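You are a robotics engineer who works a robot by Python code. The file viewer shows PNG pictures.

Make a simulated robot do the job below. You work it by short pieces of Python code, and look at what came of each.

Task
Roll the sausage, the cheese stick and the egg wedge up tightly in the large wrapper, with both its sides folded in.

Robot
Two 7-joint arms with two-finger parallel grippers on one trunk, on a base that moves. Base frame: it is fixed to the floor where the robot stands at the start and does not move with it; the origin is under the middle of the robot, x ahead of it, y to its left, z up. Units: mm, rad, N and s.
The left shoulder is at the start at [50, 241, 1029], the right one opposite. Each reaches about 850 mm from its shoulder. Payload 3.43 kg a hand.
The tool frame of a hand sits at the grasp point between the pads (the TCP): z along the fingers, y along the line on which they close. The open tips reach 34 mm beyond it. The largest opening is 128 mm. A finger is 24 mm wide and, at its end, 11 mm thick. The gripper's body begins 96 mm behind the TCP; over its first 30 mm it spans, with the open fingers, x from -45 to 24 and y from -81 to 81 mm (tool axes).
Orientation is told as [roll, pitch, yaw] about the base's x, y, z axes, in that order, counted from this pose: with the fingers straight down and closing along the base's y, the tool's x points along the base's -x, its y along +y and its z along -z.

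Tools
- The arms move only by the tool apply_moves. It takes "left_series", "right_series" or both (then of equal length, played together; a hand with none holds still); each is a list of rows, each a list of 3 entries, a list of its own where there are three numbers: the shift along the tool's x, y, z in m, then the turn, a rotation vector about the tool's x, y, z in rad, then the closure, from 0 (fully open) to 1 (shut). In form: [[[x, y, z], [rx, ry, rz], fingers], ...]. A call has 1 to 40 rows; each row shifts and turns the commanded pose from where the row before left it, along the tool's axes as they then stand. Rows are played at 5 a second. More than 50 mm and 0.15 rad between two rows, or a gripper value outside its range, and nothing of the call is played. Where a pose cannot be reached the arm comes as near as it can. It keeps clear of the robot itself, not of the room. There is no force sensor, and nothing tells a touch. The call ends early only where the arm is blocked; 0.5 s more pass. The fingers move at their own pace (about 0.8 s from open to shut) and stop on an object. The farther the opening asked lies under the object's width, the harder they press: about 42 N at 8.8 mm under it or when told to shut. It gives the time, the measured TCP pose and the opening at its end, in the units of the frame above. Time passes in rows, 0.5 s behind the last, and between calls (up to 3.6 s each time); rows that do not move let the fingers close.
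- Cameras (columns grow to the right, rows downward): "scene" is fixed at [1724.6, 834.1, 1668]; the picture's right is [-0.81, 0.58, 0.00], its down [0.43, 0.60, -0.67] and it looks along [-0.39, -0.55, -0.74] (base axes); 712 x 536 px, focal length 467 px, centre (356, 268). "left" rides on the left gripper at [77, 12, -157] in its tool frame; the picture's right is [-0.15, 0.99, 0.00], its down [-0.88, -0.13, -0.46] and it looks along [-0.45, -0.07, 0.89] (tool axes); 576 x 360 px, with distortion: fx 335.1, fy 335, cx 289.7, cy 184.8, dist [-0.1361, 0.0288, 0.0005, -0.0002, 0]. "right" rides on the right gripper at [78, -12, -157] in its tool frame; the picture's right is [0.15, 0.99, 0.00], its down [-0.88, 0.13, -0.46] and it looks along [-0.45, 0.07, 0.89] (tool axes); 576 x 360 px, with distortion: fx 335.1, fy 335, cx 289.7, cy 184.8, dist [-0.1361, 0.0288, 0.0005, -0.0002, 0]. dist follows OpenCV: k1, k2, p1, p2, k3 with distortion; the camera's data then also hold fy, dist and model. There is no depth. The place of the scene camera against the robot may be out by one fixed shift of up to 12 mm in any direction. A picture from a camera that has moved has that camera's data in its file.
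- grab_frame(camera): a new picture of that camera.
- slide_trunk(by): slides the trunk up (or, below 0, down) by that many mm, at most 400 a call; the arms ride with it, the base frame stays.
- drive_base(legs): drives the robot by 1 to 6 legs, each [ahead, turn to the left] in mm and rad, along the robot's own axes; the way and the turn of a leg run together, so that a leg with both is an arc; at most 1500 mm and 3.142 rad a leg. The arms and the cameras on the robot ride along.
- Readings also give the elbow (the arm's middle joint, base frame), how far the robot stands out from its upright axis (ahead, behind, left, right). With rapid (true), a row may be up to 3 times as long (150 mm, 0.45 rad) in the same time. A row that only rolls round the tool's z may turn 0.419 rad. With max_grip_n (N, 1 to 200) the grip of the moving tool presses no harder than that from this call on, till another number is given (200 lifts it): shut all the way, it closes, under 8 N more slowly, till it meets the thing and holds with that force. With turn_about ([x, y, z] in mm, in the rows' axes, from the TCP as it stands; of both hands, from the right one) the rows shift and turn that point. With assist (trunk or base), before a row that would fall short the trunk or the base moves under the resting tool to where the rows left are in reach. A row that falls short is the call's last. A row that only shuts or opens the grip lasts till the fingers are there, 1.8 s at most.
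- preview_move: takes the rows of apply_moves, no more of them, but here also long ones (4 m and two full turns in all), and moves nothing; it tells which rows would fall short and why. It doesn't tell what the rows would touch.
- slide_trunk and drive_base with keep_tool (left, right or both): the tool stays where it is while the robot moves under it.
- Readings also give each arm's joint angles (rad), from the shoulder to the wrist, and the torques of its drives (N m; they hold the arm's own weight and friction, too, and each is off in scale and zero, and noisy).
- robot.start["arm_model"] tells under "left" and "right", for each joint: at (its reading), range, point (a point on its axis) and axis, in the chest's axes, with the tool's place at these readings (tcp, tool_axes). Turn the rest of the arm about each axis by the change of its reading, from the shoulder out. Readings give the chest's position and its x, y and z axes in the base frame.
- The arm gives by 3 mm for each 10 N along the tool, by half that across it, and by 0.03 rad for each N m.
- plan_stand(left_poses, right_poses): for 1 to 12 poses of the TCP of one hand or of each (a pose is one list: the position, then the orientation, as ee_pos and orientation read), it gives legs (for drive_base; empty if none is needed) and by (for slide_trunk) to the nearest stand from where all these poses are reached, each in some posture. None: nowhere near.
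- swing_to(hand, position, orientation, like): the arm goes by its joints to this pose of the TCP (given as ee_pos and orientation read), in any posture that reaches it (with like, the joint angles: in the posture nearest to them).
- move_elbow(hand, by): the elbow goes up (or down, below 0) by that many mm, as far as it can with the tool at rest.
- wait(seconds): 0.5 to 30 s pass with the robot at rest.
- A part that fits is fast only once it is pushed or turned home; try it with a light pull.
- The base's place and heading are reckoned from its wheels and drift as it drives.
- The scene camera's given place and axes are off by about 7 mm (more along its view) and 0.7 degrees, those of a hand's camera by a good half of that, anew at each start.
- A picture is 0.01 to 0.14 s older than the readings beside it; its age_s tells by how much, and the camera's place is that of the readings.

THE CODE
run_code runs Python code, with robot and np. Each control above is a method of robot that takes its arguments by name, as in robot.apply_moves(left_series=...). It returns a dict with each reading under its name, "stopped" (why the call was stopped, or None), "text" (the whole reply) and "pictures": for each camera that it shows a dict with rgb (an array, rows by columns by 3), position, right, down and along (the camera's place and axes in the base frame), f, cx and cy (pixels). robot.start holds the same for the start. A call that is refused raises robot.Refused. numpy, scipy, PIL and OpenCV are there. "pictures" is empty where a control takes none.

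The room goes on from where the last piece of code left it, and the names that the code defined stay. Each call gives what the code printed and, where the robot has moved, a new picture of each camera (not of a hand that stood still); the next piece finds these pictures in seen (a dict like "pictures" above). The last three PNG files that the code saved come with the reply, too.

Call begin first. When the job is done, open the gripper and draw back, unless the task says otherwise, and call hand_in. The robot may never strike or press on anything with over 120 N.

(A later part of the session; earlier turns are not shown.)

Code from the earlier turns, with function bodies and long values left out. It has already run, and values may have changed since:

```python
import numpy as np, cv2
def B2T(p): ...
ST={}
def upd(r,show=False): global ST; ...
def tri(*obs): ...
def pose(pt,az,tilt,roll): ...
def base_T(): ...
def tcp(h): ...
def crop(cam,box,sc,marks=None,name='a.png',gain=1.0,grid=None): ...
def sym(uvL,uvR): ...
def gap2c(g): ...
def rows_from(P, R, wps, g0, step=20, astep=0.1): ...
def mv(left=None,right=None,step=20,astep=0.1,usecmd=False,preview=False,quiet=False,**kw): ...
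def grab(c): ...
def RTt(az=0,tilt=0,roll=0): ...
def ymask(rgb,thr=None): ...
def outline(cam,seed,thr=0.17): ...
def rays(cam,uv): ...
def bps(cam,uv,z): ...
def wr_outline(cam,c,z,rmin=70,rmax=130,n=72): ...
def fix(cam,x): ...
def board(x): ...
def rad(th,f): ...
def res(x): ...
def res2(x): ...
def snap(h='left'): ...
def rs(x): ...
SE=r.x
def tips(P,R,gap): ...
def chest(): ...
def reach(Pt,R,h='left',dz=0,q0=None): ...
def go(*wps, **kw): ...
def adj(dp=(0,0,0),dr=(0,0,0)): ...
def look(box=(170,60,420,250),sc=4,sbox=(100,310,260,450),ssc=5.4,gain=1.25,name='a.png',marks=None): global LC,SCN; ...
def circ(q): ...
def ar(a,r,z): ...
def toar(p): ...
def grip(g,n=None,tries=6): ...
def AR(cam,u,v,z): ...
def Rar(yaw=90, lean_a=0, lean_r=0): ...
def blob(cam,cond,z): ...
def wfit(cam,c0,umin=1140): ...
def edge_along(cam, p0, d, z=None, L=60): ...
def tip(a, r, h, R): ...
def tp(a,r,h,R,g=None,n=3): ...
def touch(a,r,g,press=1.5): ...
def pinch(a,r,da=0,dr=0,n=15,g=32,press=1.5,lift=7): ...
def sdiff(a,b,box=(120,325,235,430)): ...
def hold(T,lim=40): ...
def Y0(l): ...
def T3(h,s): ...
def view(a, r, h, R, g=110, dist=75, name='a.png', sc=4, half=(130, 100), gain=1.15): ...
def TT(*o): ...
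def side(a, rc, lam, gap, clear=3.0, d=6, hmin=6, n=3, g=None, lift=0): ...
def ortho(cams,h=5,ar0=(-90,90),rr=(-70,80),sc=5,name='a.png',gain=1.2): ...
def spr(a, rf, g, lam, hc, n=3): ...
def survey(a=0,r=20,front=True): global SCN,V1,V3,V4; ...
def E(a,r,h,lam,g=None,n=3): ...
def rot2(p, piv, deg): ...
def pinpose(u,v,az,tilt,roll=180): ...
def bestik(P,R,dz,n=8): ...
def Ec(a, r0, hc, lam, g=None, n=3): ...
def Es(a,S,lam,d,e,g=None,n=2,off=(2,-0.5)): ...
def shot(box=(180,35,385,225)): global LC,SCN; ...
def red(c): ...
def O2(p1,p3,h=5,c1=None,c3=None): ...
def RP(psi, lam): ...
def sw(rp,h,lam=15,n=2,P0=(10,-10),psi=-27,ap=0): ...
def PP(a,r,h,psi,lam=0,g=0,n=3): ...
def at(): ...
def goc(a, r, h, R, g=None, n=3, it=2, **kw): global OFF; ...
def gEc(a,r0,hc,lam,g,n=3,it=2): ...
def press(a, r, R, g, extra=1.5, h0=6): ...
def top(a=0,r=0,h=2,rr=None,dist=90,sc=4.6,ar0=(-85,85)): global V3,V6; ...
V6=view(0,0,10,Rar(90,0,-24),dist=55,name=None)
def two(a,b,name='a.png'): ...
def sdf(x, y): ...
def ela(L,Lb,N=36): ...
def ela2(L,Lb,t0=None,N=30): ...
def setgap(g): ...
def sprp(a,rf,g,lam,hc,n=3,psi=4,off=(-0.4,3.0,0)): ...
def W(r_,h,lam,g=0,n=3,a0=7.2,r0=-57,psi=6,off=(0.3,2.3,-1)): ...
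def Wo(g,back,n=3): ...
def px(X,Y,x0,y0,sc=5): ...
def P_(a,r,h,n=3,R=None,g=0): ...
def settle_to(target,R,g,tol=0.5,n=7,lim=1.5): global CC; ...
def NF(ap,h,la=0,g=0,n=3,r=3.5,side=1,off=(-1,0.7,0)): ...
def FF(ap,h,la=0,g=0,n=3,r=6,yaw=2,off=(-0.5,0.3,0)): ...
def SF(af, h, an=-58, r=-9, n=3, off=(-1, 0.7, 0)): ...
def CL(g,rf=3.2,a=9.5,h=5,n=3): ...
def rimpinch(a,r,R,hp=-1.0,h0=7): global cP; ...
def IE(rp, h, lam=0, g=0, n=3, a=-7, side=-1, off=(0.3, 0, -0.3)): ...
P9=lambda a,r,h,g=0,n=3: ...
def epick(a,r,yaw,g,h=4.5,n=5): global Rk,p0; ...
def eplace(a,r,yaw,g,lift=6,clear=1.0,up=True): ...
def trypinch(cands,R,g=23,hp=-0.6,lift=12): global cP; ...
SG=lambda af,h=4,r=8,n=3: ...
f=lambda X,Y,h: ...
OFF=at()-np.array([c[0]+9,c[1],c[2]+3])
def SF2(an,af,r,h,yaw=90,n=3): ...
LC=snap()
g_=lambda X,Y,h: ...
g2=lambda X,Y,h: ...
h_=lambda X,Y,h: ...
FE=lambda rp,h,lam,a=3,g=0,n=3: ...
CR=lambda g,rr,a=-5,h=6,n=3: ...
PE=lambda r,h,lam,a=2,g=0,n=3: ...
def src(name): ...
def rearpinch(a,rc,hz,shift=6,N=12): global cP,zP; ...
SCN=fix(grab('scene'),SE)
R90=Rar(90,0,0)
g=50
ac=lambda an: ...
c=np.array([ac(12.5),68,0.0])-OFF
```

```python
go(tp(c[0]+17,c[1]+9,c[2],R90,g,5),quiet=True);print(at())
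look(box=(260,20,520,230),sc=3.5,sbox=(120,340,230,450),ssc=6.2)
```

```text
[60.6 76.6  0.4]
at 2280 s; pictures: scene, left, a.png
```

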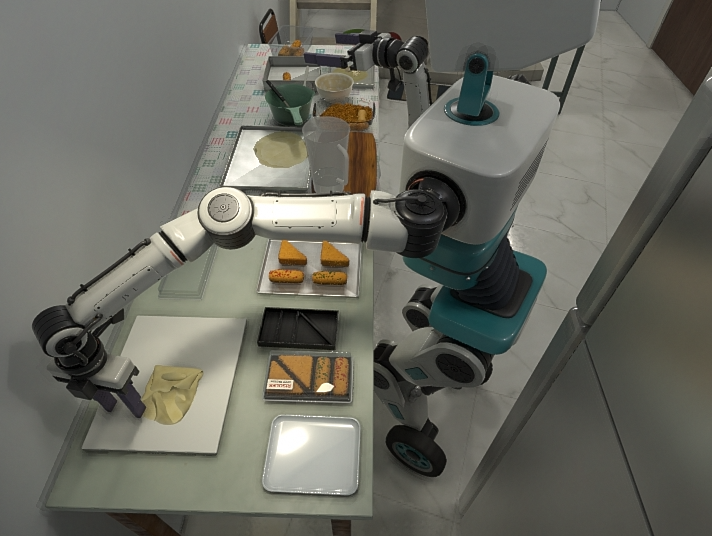

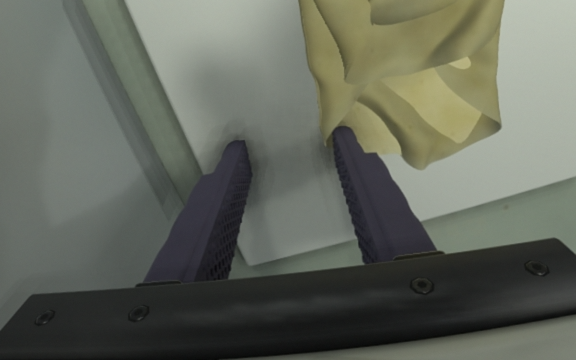

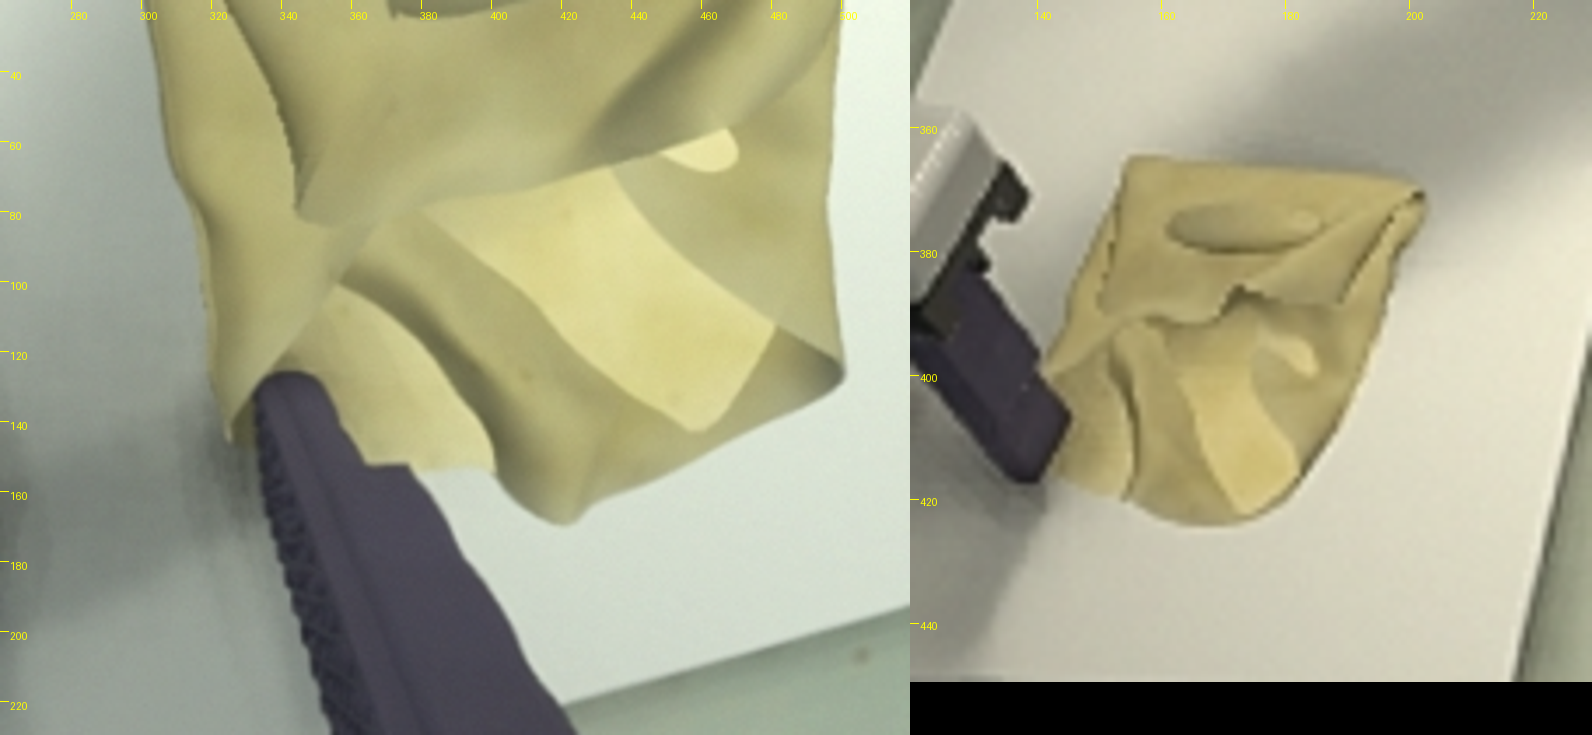

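```python
go(tp(c[0]+27,c[1]+7,c[2],R90,g,5),quiet=True);print(at())
look(box=(260,20,540,230),sc=3.3,sbox=(120,340,230,450),ssc=6.2,name='b.png')
go(tp(c[0]+26,c[1]+10,c[2]+6,R90,g,3),tp(c[0]+22,c[1]+16,30,R90,g,3),tp(0,40,95,R90,110,4),quiet=True)
top(a=-5,r=30,h=4,rr=(-50,110),sc=5,ar0=(-80,70))
```

```text
[71.  74.5 -0.4]
at 2286 s; pictures: scene, left, b.png, a.png
```

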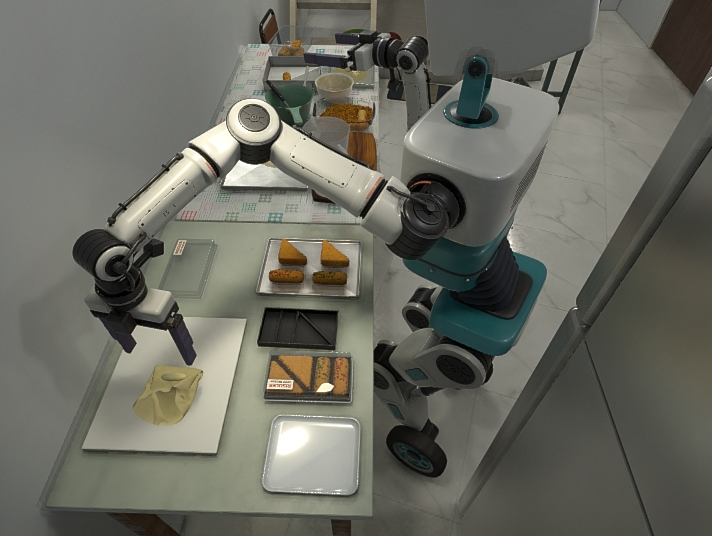

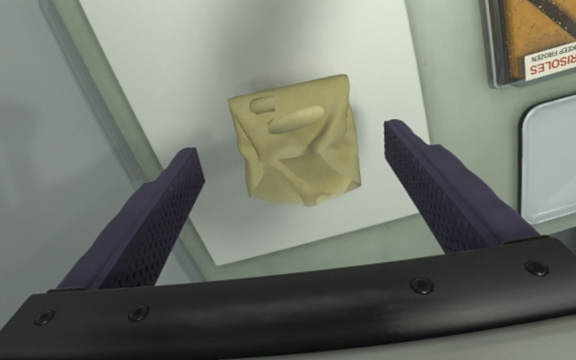

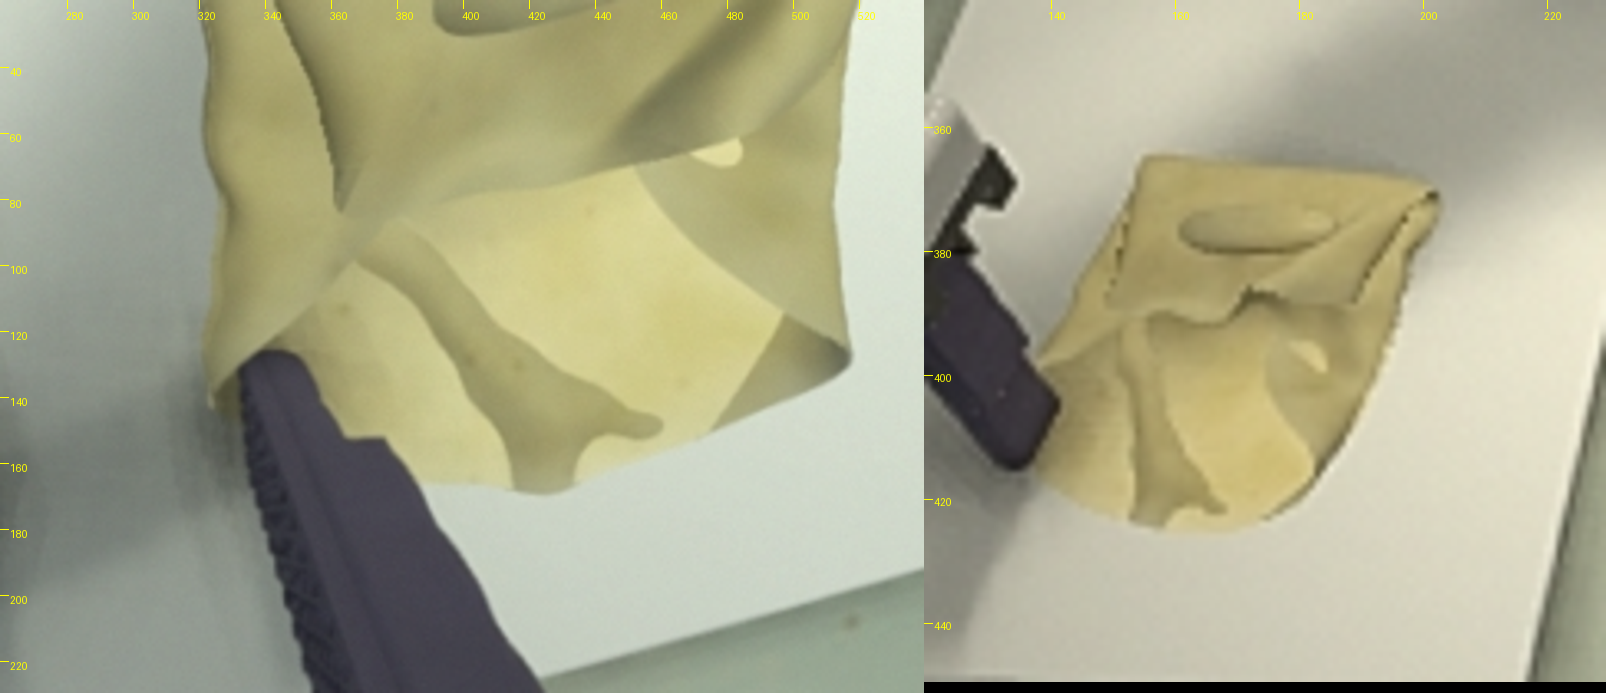

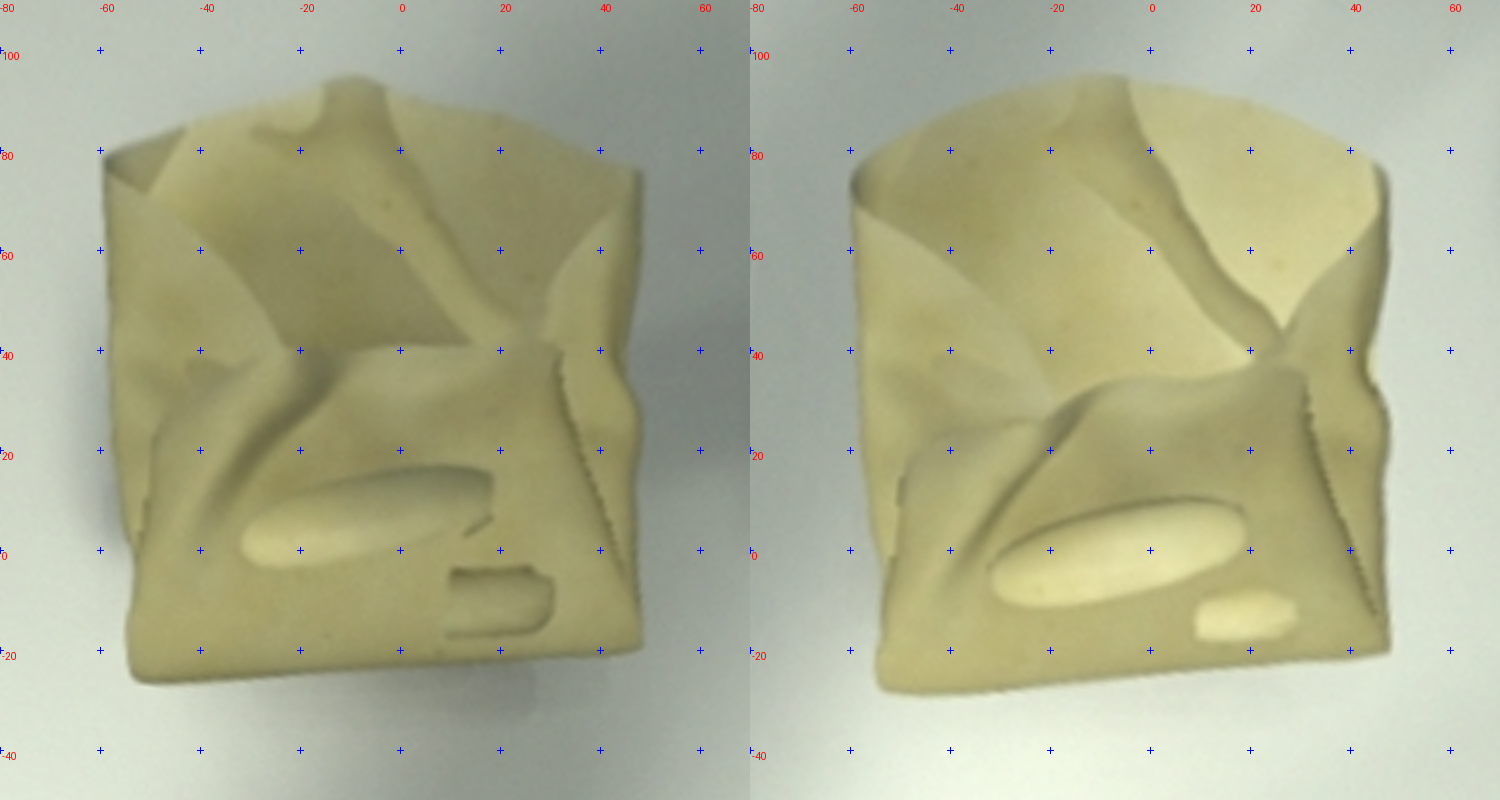

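```python
go(tp(0,50,95,Y0(0),110,4),quiet=True,astep=0.14)
L=-3
go(tp(-5,92,40,Y0(L),24,4),quiet=True);setgap(23)
goc(-5,92,18,Y0(L),23,n=3,it=1)
goc(-5,92,6,Y0(L),23,n=4,it=2)
c=np.array([-5,92,6])-OFF;z=-0.4-OFF[2]
go(tp(c[0],c[1],z+2,Y0(L),23,2),tp(c[0],c[1],z,Y0(L),23,3),quiet=True);print('down',at())
look(box=(170,60,410,230),sc=4,sbox=(120,350,220,450),ssc=6.8)
```

```text
gap set 23.2
at [-4.4 90.5 16.7] off [ 0.8 -1.7 -1. ] gap 23.2
at [-6.1 93.   5.8] off [ 0.3  0.7 -0.6] gap 23.2
down [-3.7 90.5  0.6]
at 2295 s; pictures: scene, left, a.png
```

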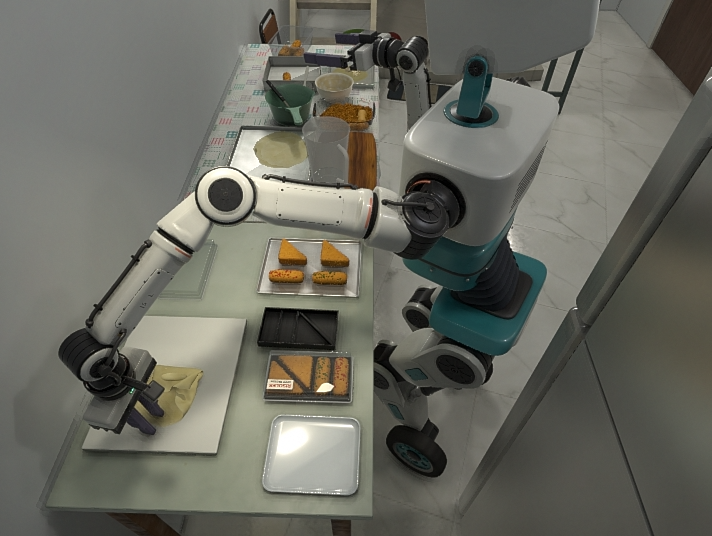

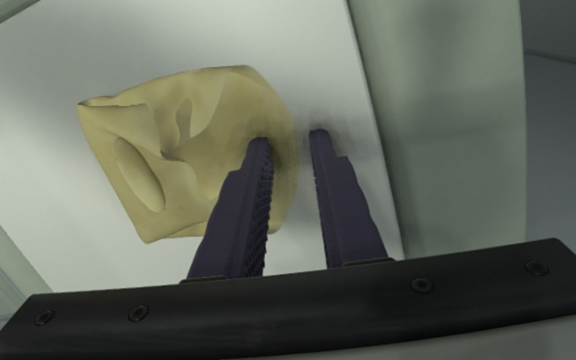

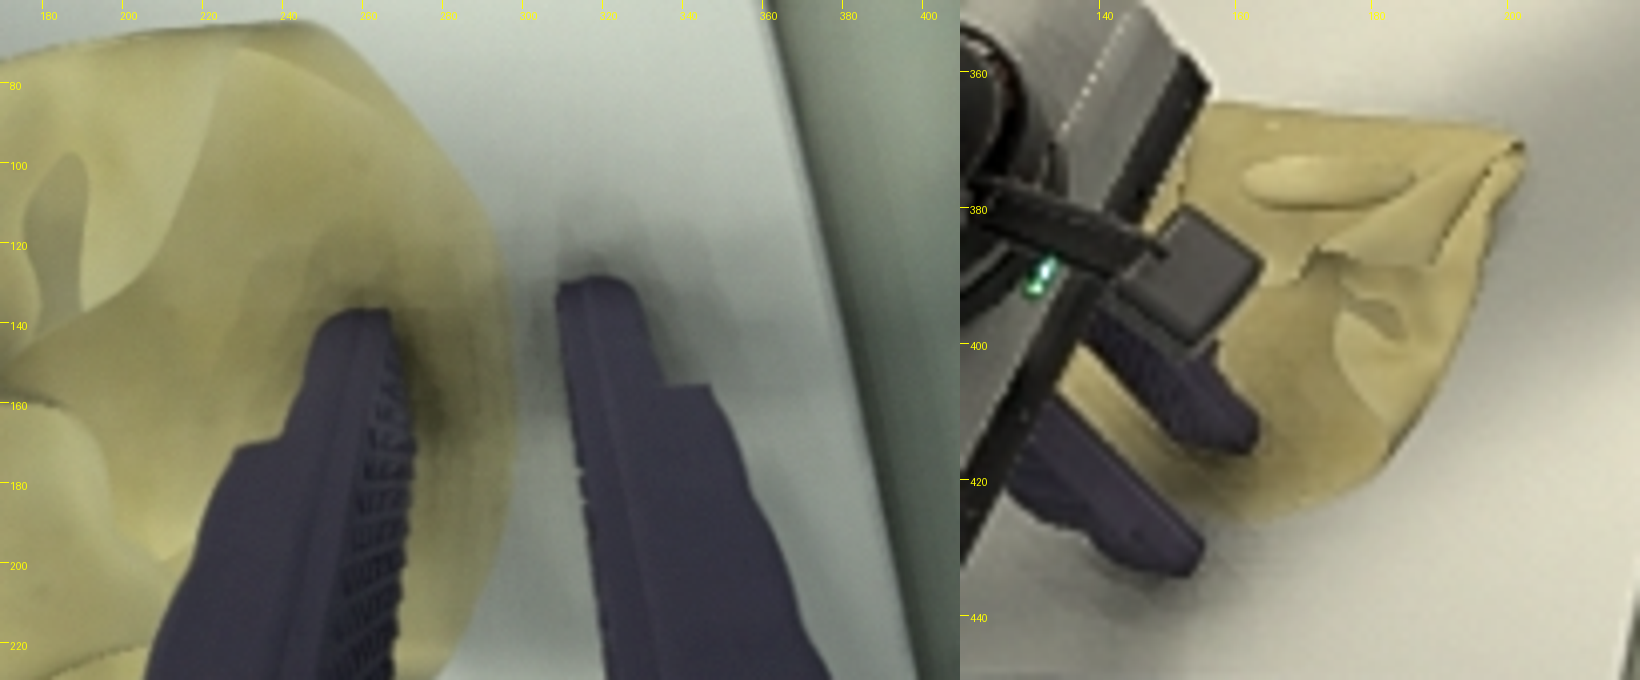

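```python
for zz in (-0.6,-1.2,-1.7):
    go(tp(c[0],c[1],zz,Y0(L),23,2),quiet=True);print(zz,at(),ST['left_joint torques'])
z=-1.7
go(tp(c[0],c[1]-4,z,Y0(L),14,3),tp(c[0],c[1]-4,z,Y0(L),14,2),quiet=True,max_grip_n=15);print(at(),ST['left_finger_gap'])
look(box=(200,80,380,210),sc=5.2,sbox=(120,350,220,450),ssc=6.8)
```

```text
-0.6 [-4.  90.4  0.5] [10.3, -4.61, -3.87, -3.41, 0.1, 0.06, -0.09]
-1.2 [-4.  90.4  0.4] [9.29, -4.84, -3.48, -2.79, 0.2, 0.16, -0.12]
-1.7 [-3.9 90.5  0.4] [9.85, -4.74, -3.24, -2.78, 0.1, 0.01, -0.1]
[-4.3 87.1  0.3] 11.8
at 2298 s; pictures: scene, left, a.png
```

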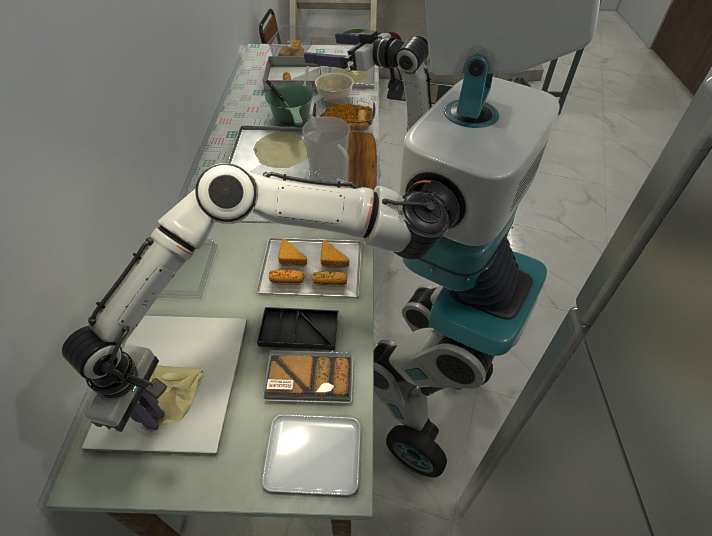

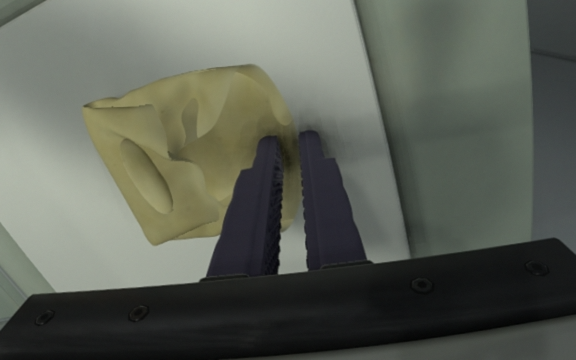

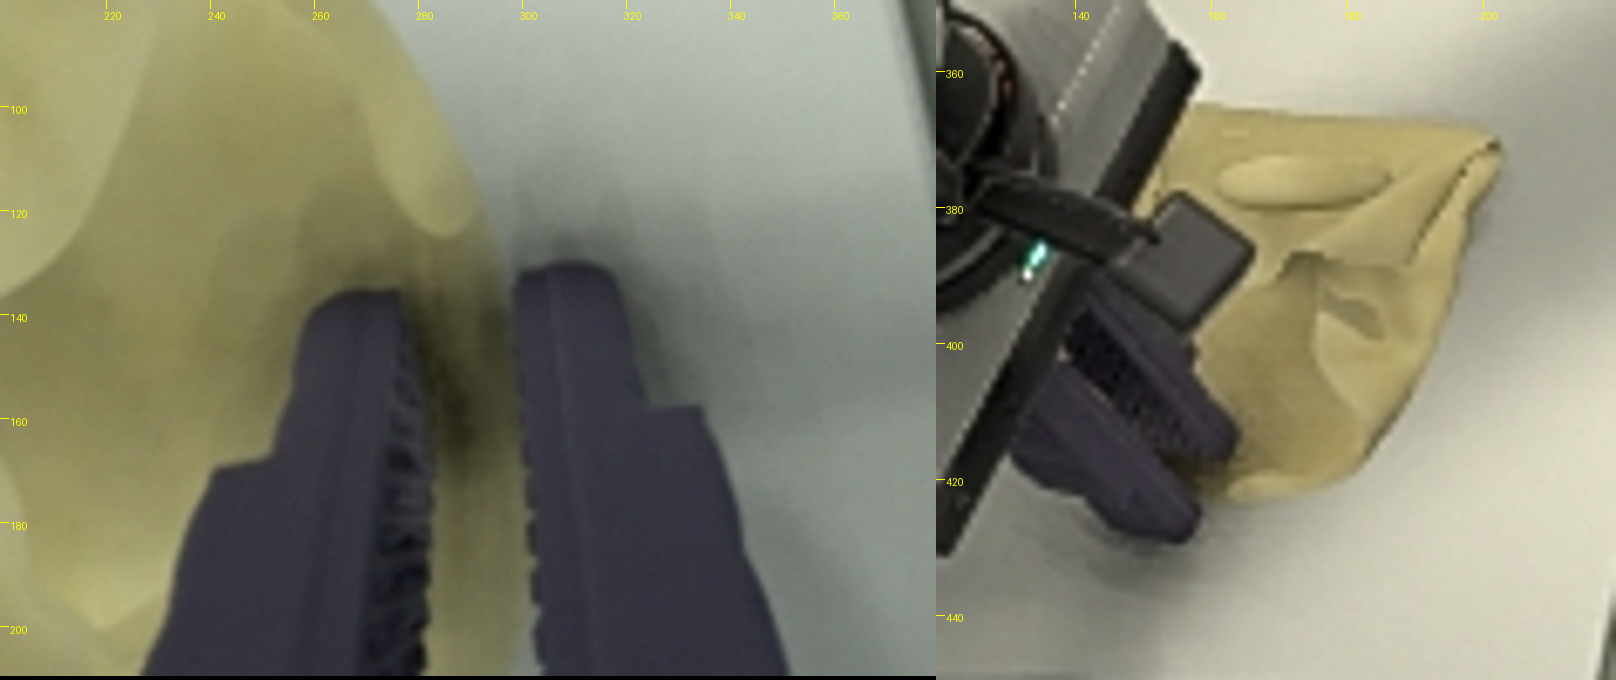

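```python
L=-2
go(tp(c[0],c[1]-4,z,Y0(L),12,2),tp(c[0],c[1]-5.5,z,Y0(L),6,3),quiet=True,max_grip_n=15);print(at(),ST['left_finger_gap'])
look(box=(200,80,380,210),sc=5.2,sbox=(120,350,220,450),ssc=6.8,name='b.png')
go(tp(c[0],c[1]-7,z,Y0(L),0,3),tp(c[0],c[1]-7,z,Y0(L),0,2),quiet=True,max_grip_n=15);print(at(),ST['left_finger_gap'])
go(tp(c[0],c[1]-10,14,Y0(0),0,3),quiet=True);print('up',at(),ST['left_finger_gap'])
look(box=(130,40,410,230),sc=3.5,sbox=(120,340,230,450),ssc=6.2)
```

```text
[-4.8 84.2 -0.6] 5.9
[-4.5 83.1  0.2] 2.3
up [-4.7 80.  14.5] 2.0
at 2304 s; pictures: scene, left, b.png, a.png
```

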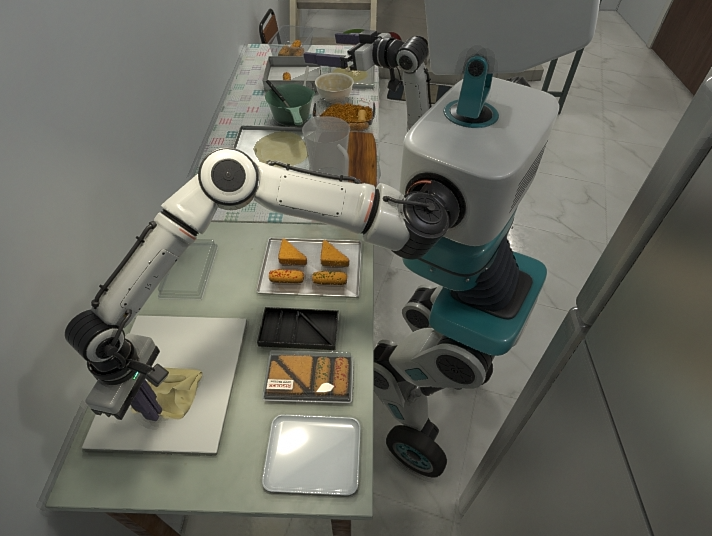

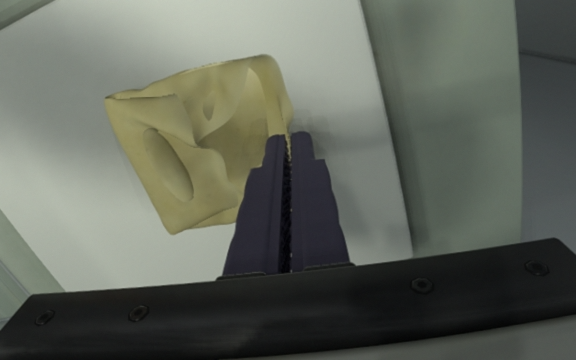

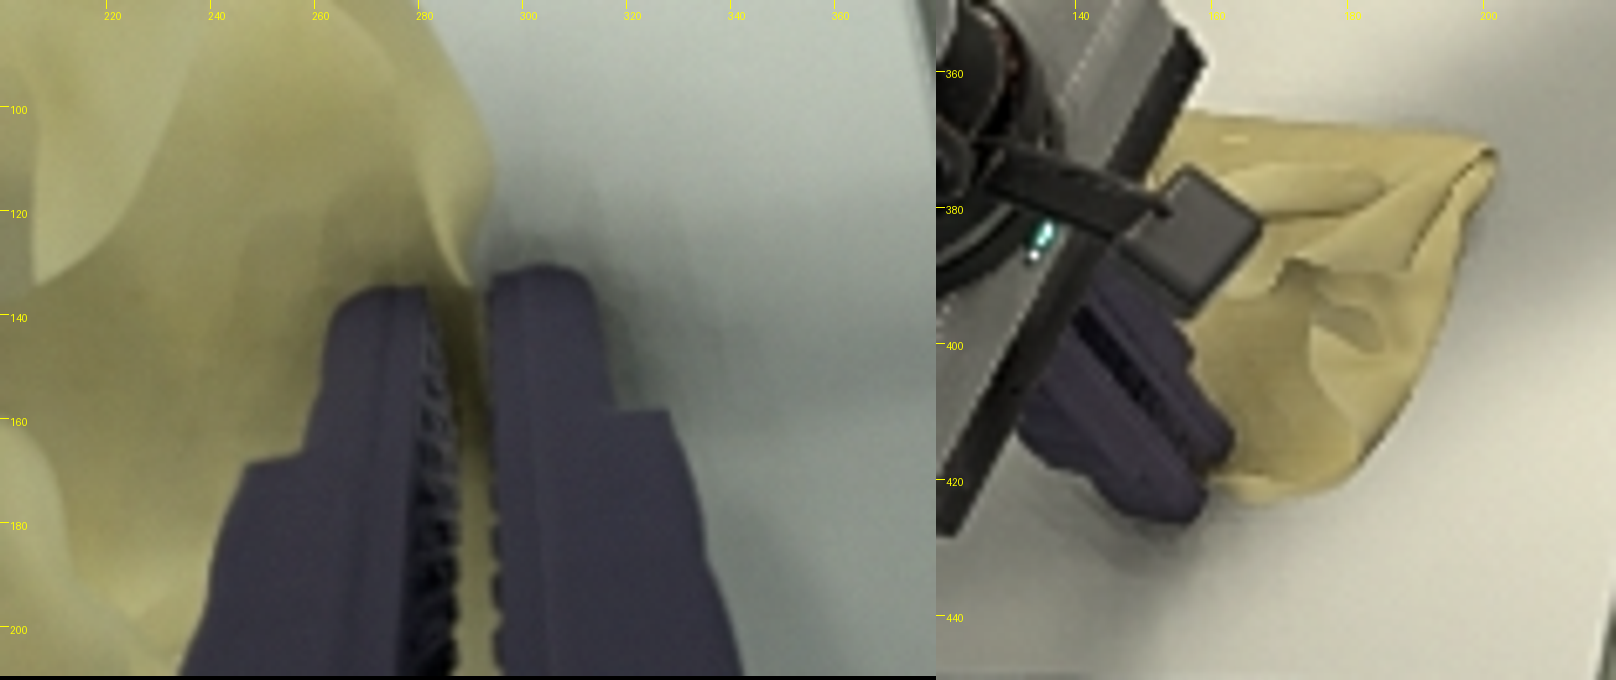

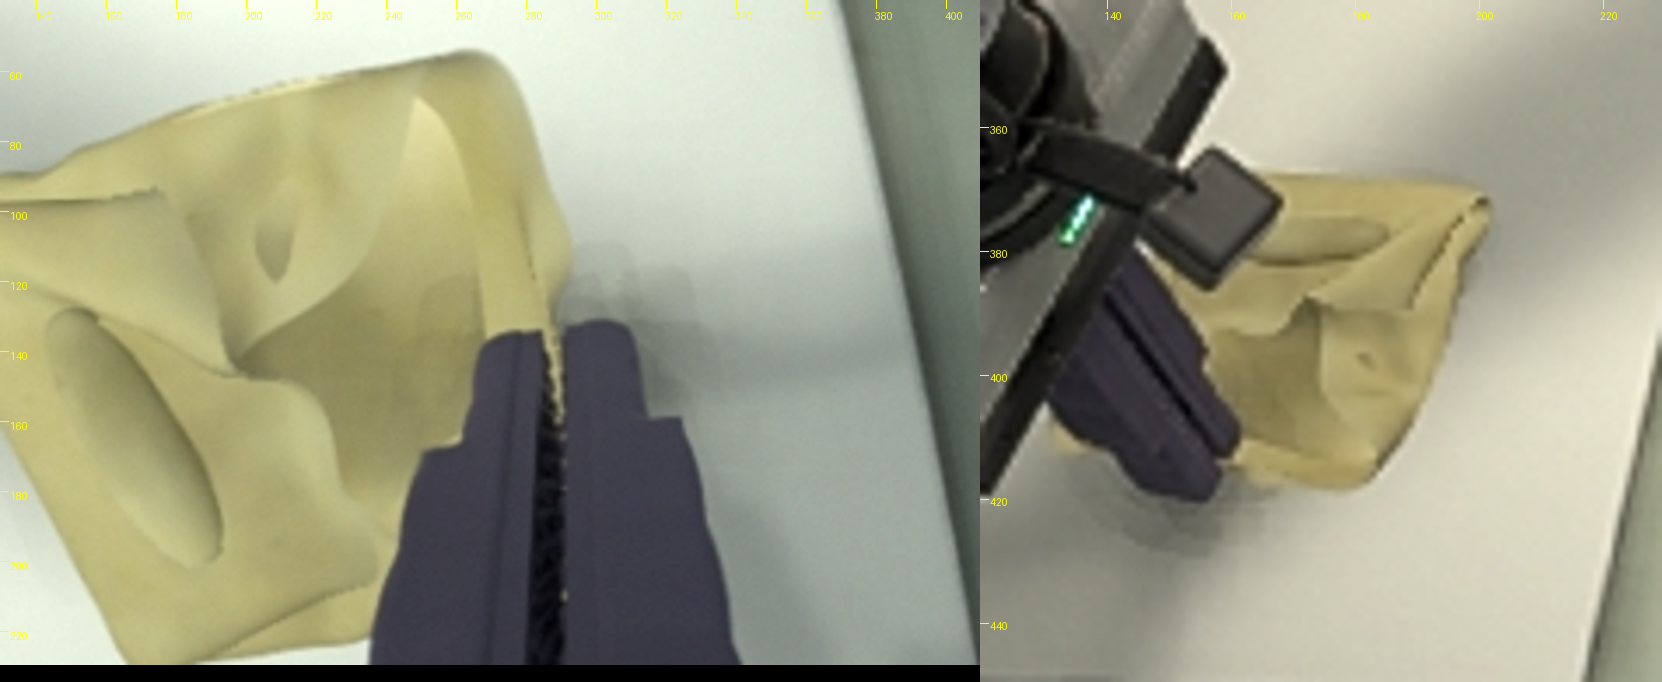

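```python
oP=(0.6,0.0,0.3)
ortho([LC],h=20,rr=(-40,100),ar0=(-70,60),sc=6,name='c.png')
go(PE(71,30,0,-5),PE(59,43,3,-5),quiet=True);print(at(),ST['left_finger_gap'])
look(box=(130,40,410,230),sc=3.5,sbox=(120,340,230,450),ssc=6.2,name='b.png')
go(PE(45,53,7,-5),PE(31,59,11,-5),quiet=True);print(at(),ST['left_finger_gap'])
look(box=(150,40,430,230),sc=3.5,sbox=(120,330,230,440),ssc=6.2)
```

```text
[-4.6 59.4 44.2] 2.0
[-3.9 30.3 57.7] 2.0
at 2307 s; pictures: scene, left, c.png, b.png, a.png
```

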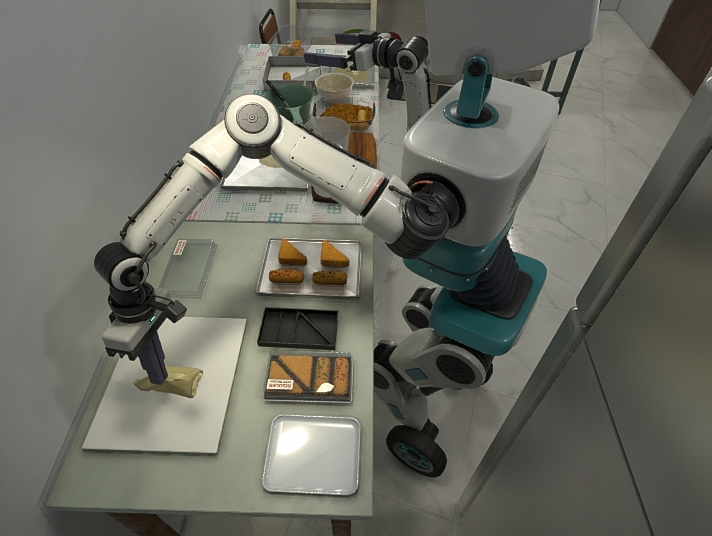

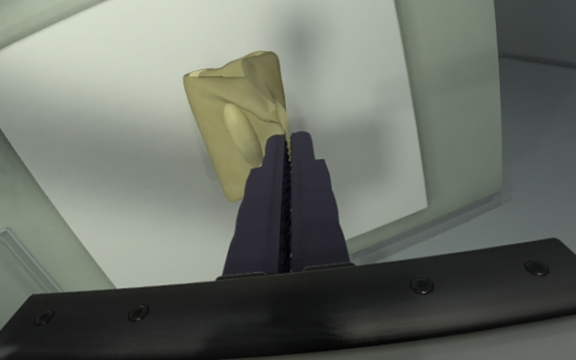

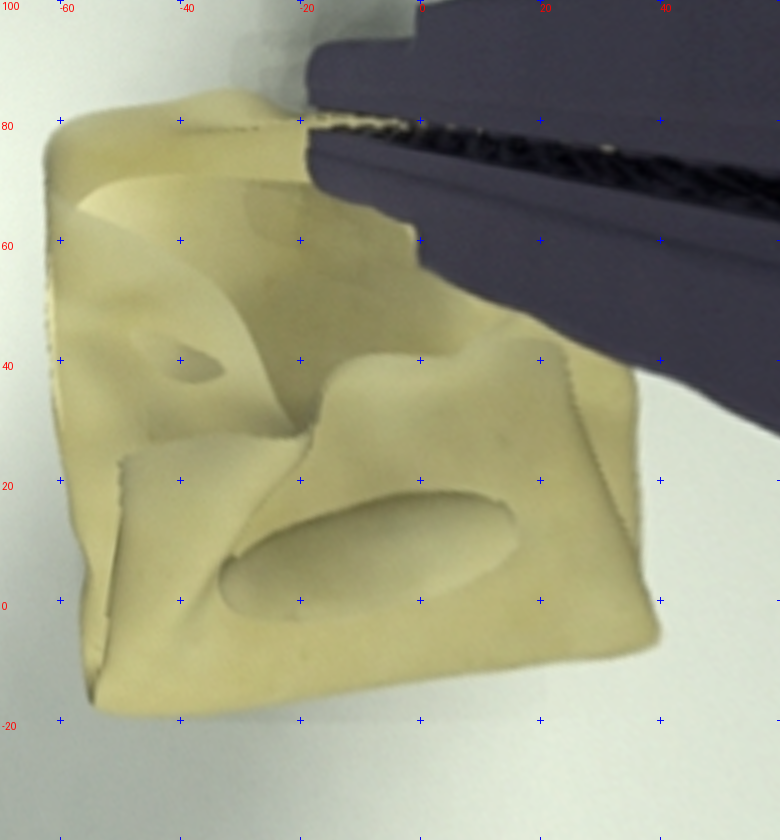

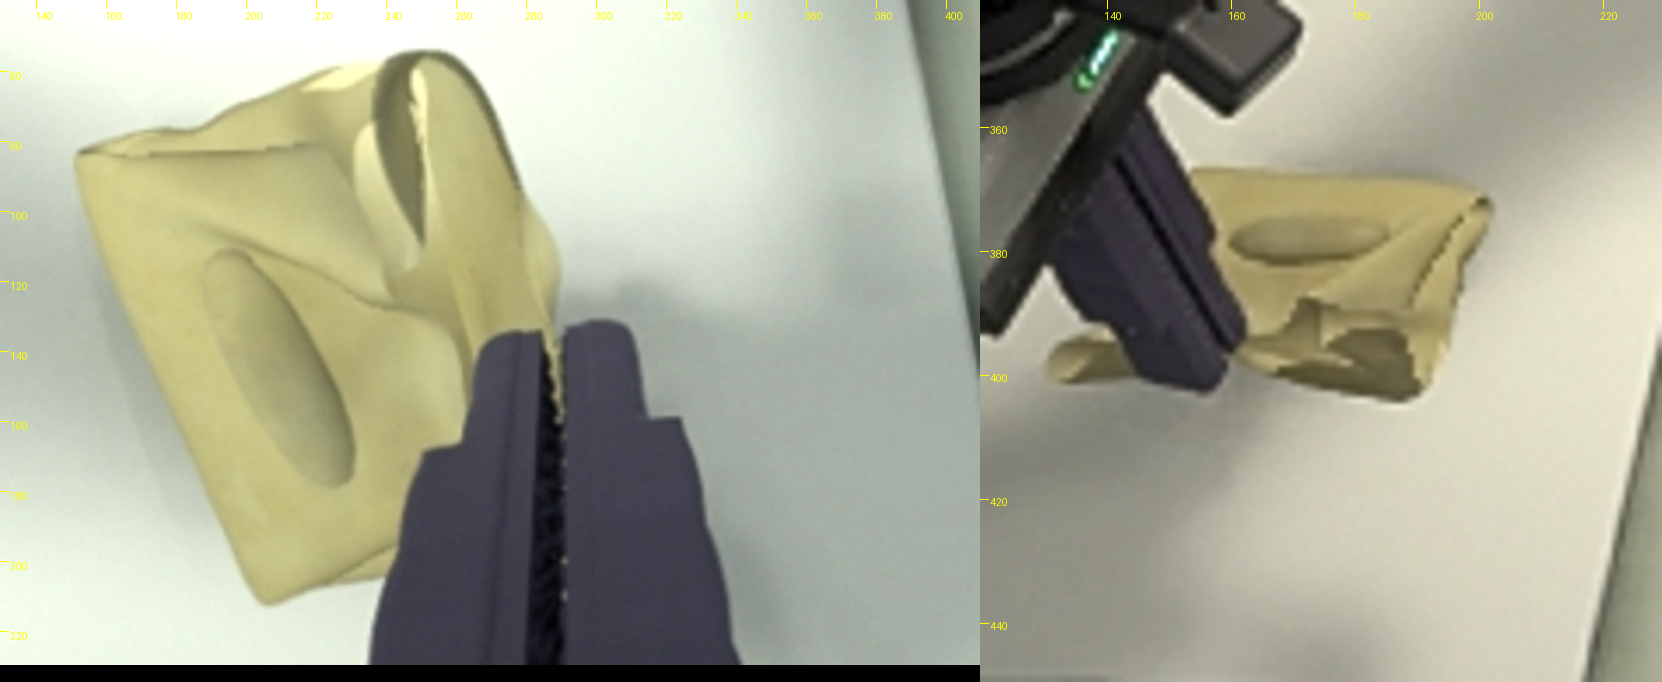

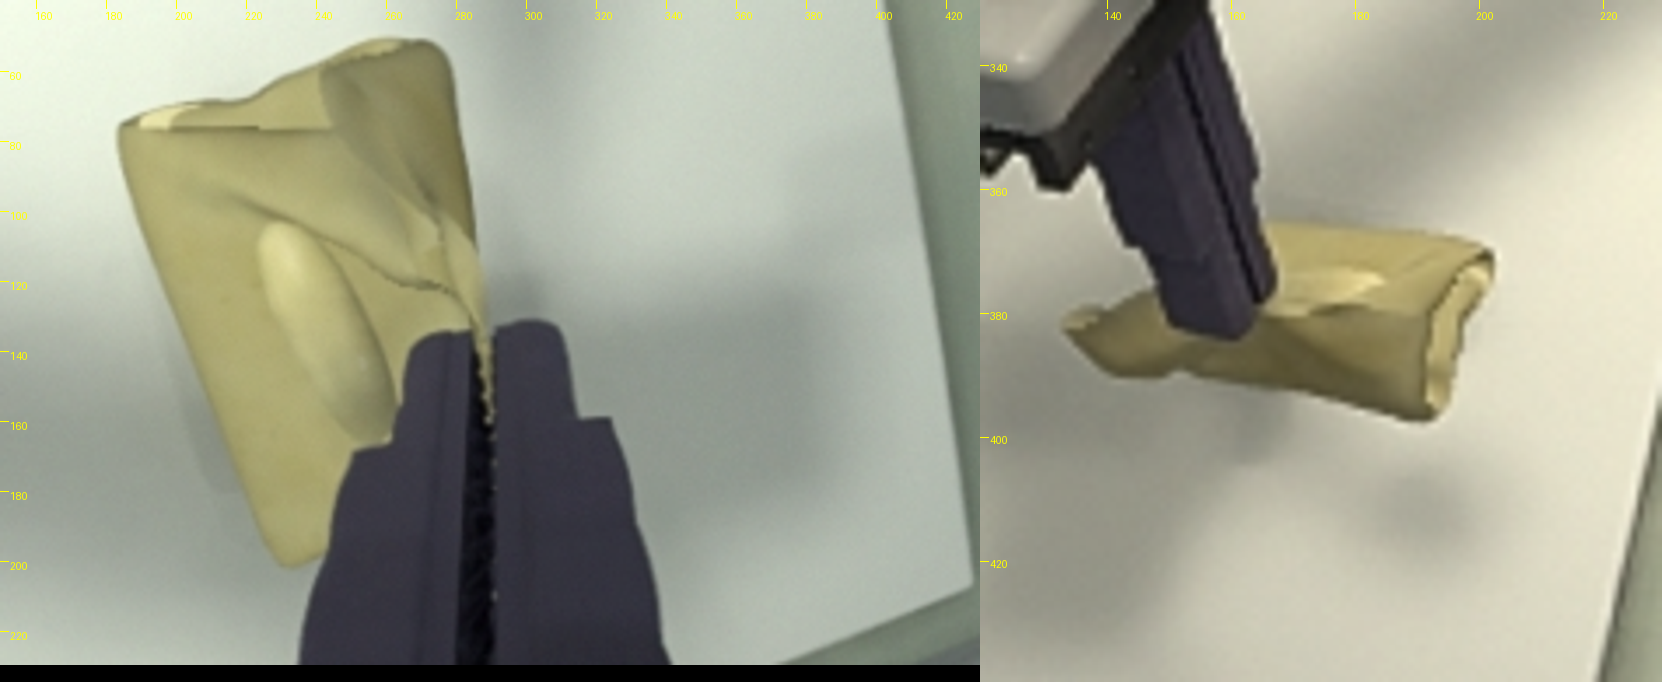

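```python
go(PE(17,61,15,-6),quiet=True);print(at(),ST['left_finger_gap'])
look(box=(160,40,440,230),sc=3.5,sbox=(120,330,230,440),ssc=6.2,name='b.png')
go(PE(4,58,19,-7),quiet=True);print(at(),ST['left_finger_gap'])
look(box=(180,40,460,230),sc=3.5,sbox=(120,330,230,440),ssc=6.2)
```

```text
[-6.9 17.5 60.9] 2.0
[-6.   3.4 58. ] 2.0
at 2313 s; pictures: scene, left, b.png, a.png
```

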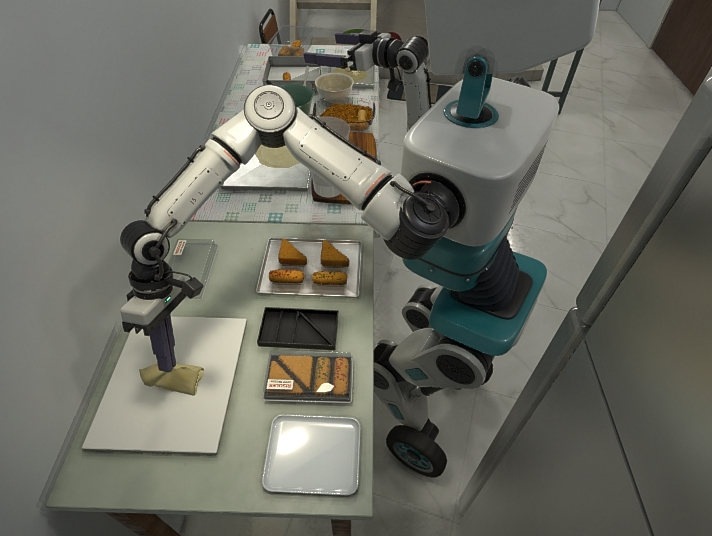

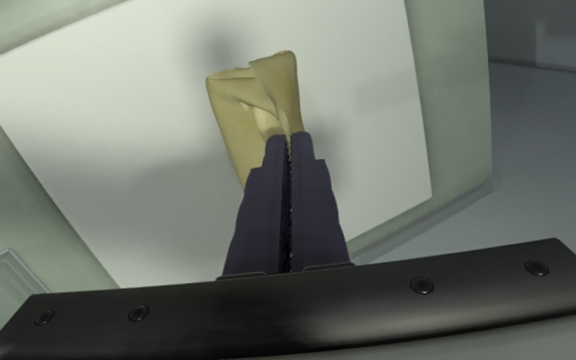

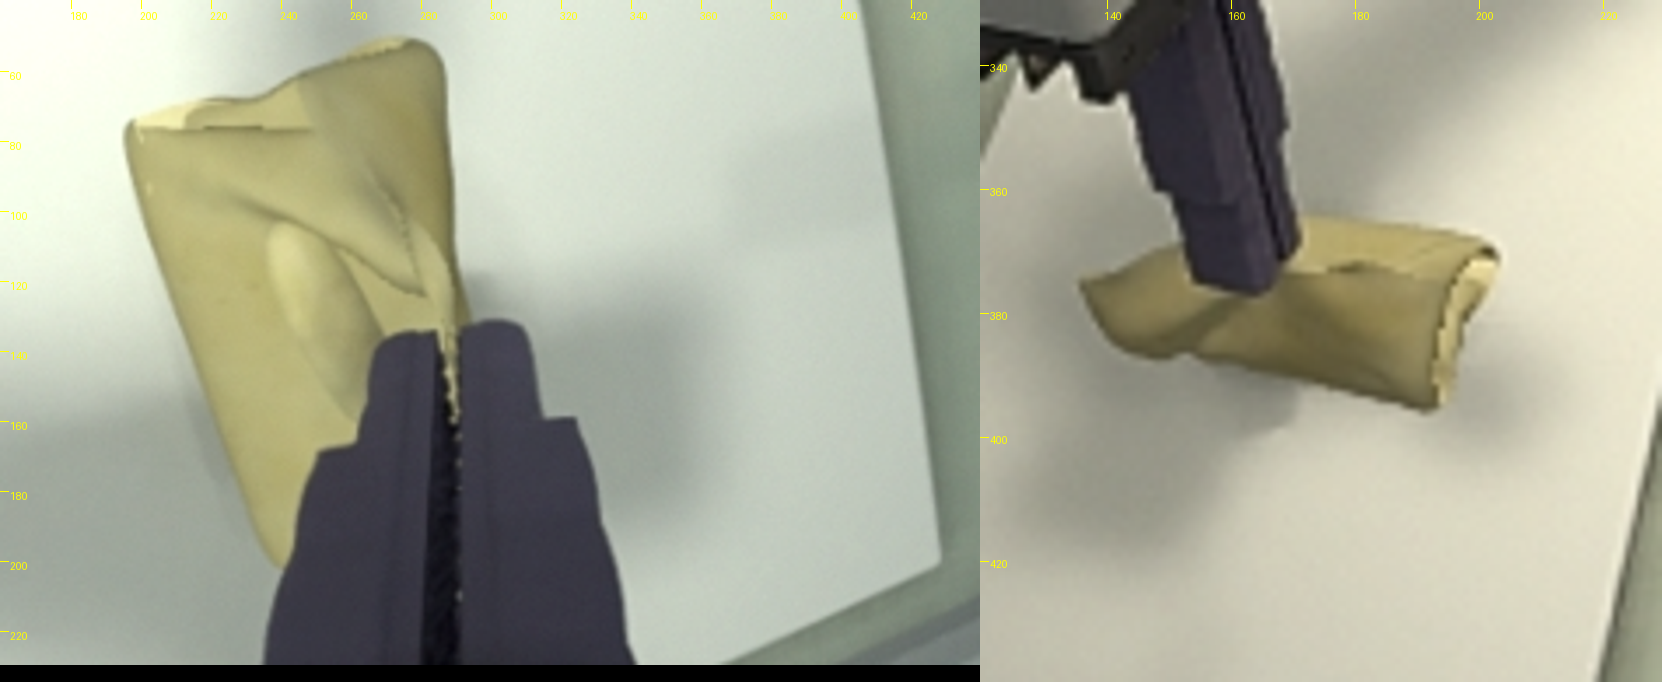

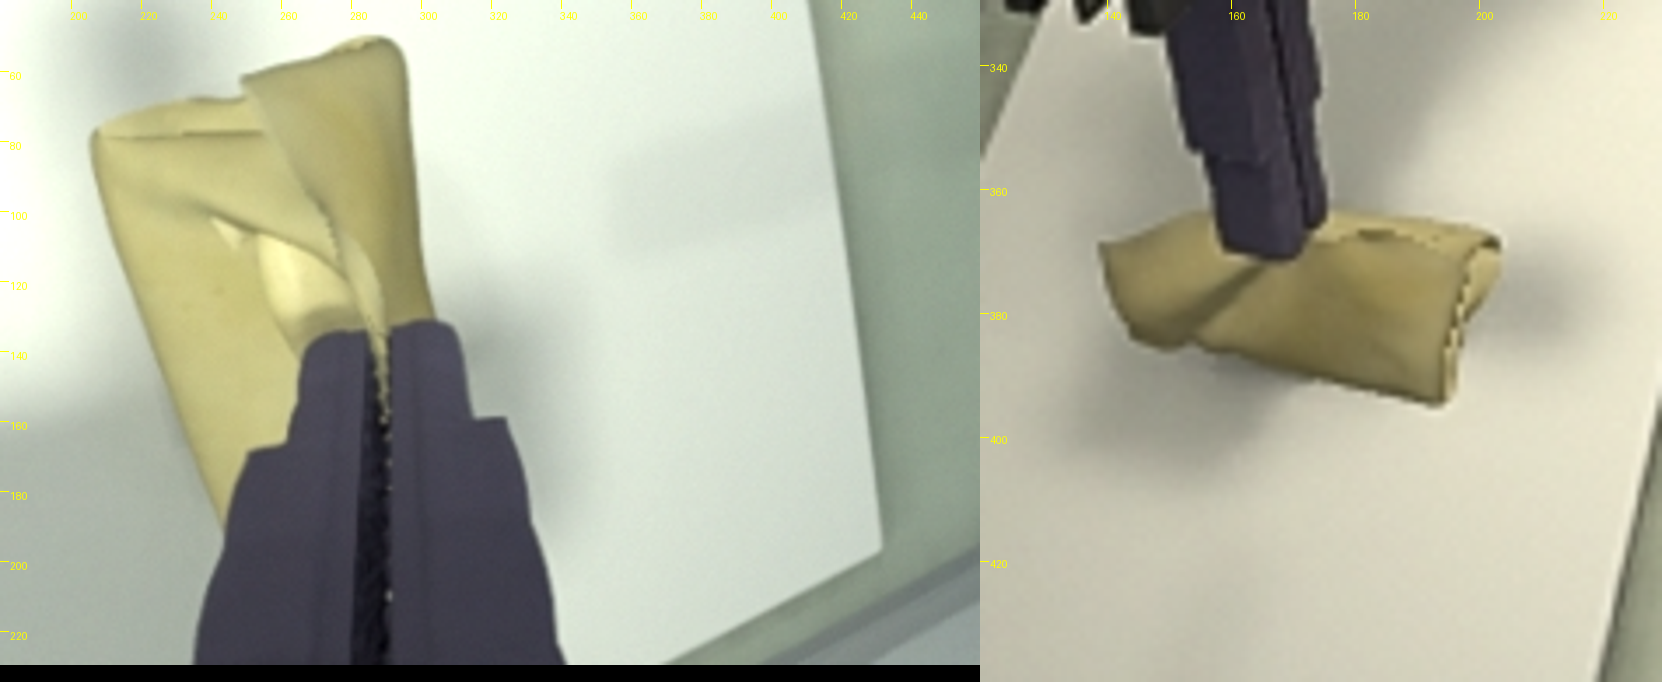

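```python
go(PE(-8,52,23,-8),quiet=True);print(at(),ST['left_finger_gap'])
look(box=(190,40,470,230),sc=3.5,sbox=(120,330,230,440),ssc=6.2,name='b.png')
go(PE(-17,44,27,-8),quiet=True);print(at(),ST['left_finger_gap'])
look(box=(190,40,470,230),sc=3.5,sbox=(120,330,230,440),ssc=6.2)
ortho([LC,SCN],h=12,rr=(-50,70),ar0=(-70,70),sc=5.5,name='c.png')
```

```text
[-6.4 -8.2 51.3] 2.0
[ -7.5 -18.4  43.1] 2.0
at 2315 s; pictures: scene, left, b.png, a.png, c.png
```

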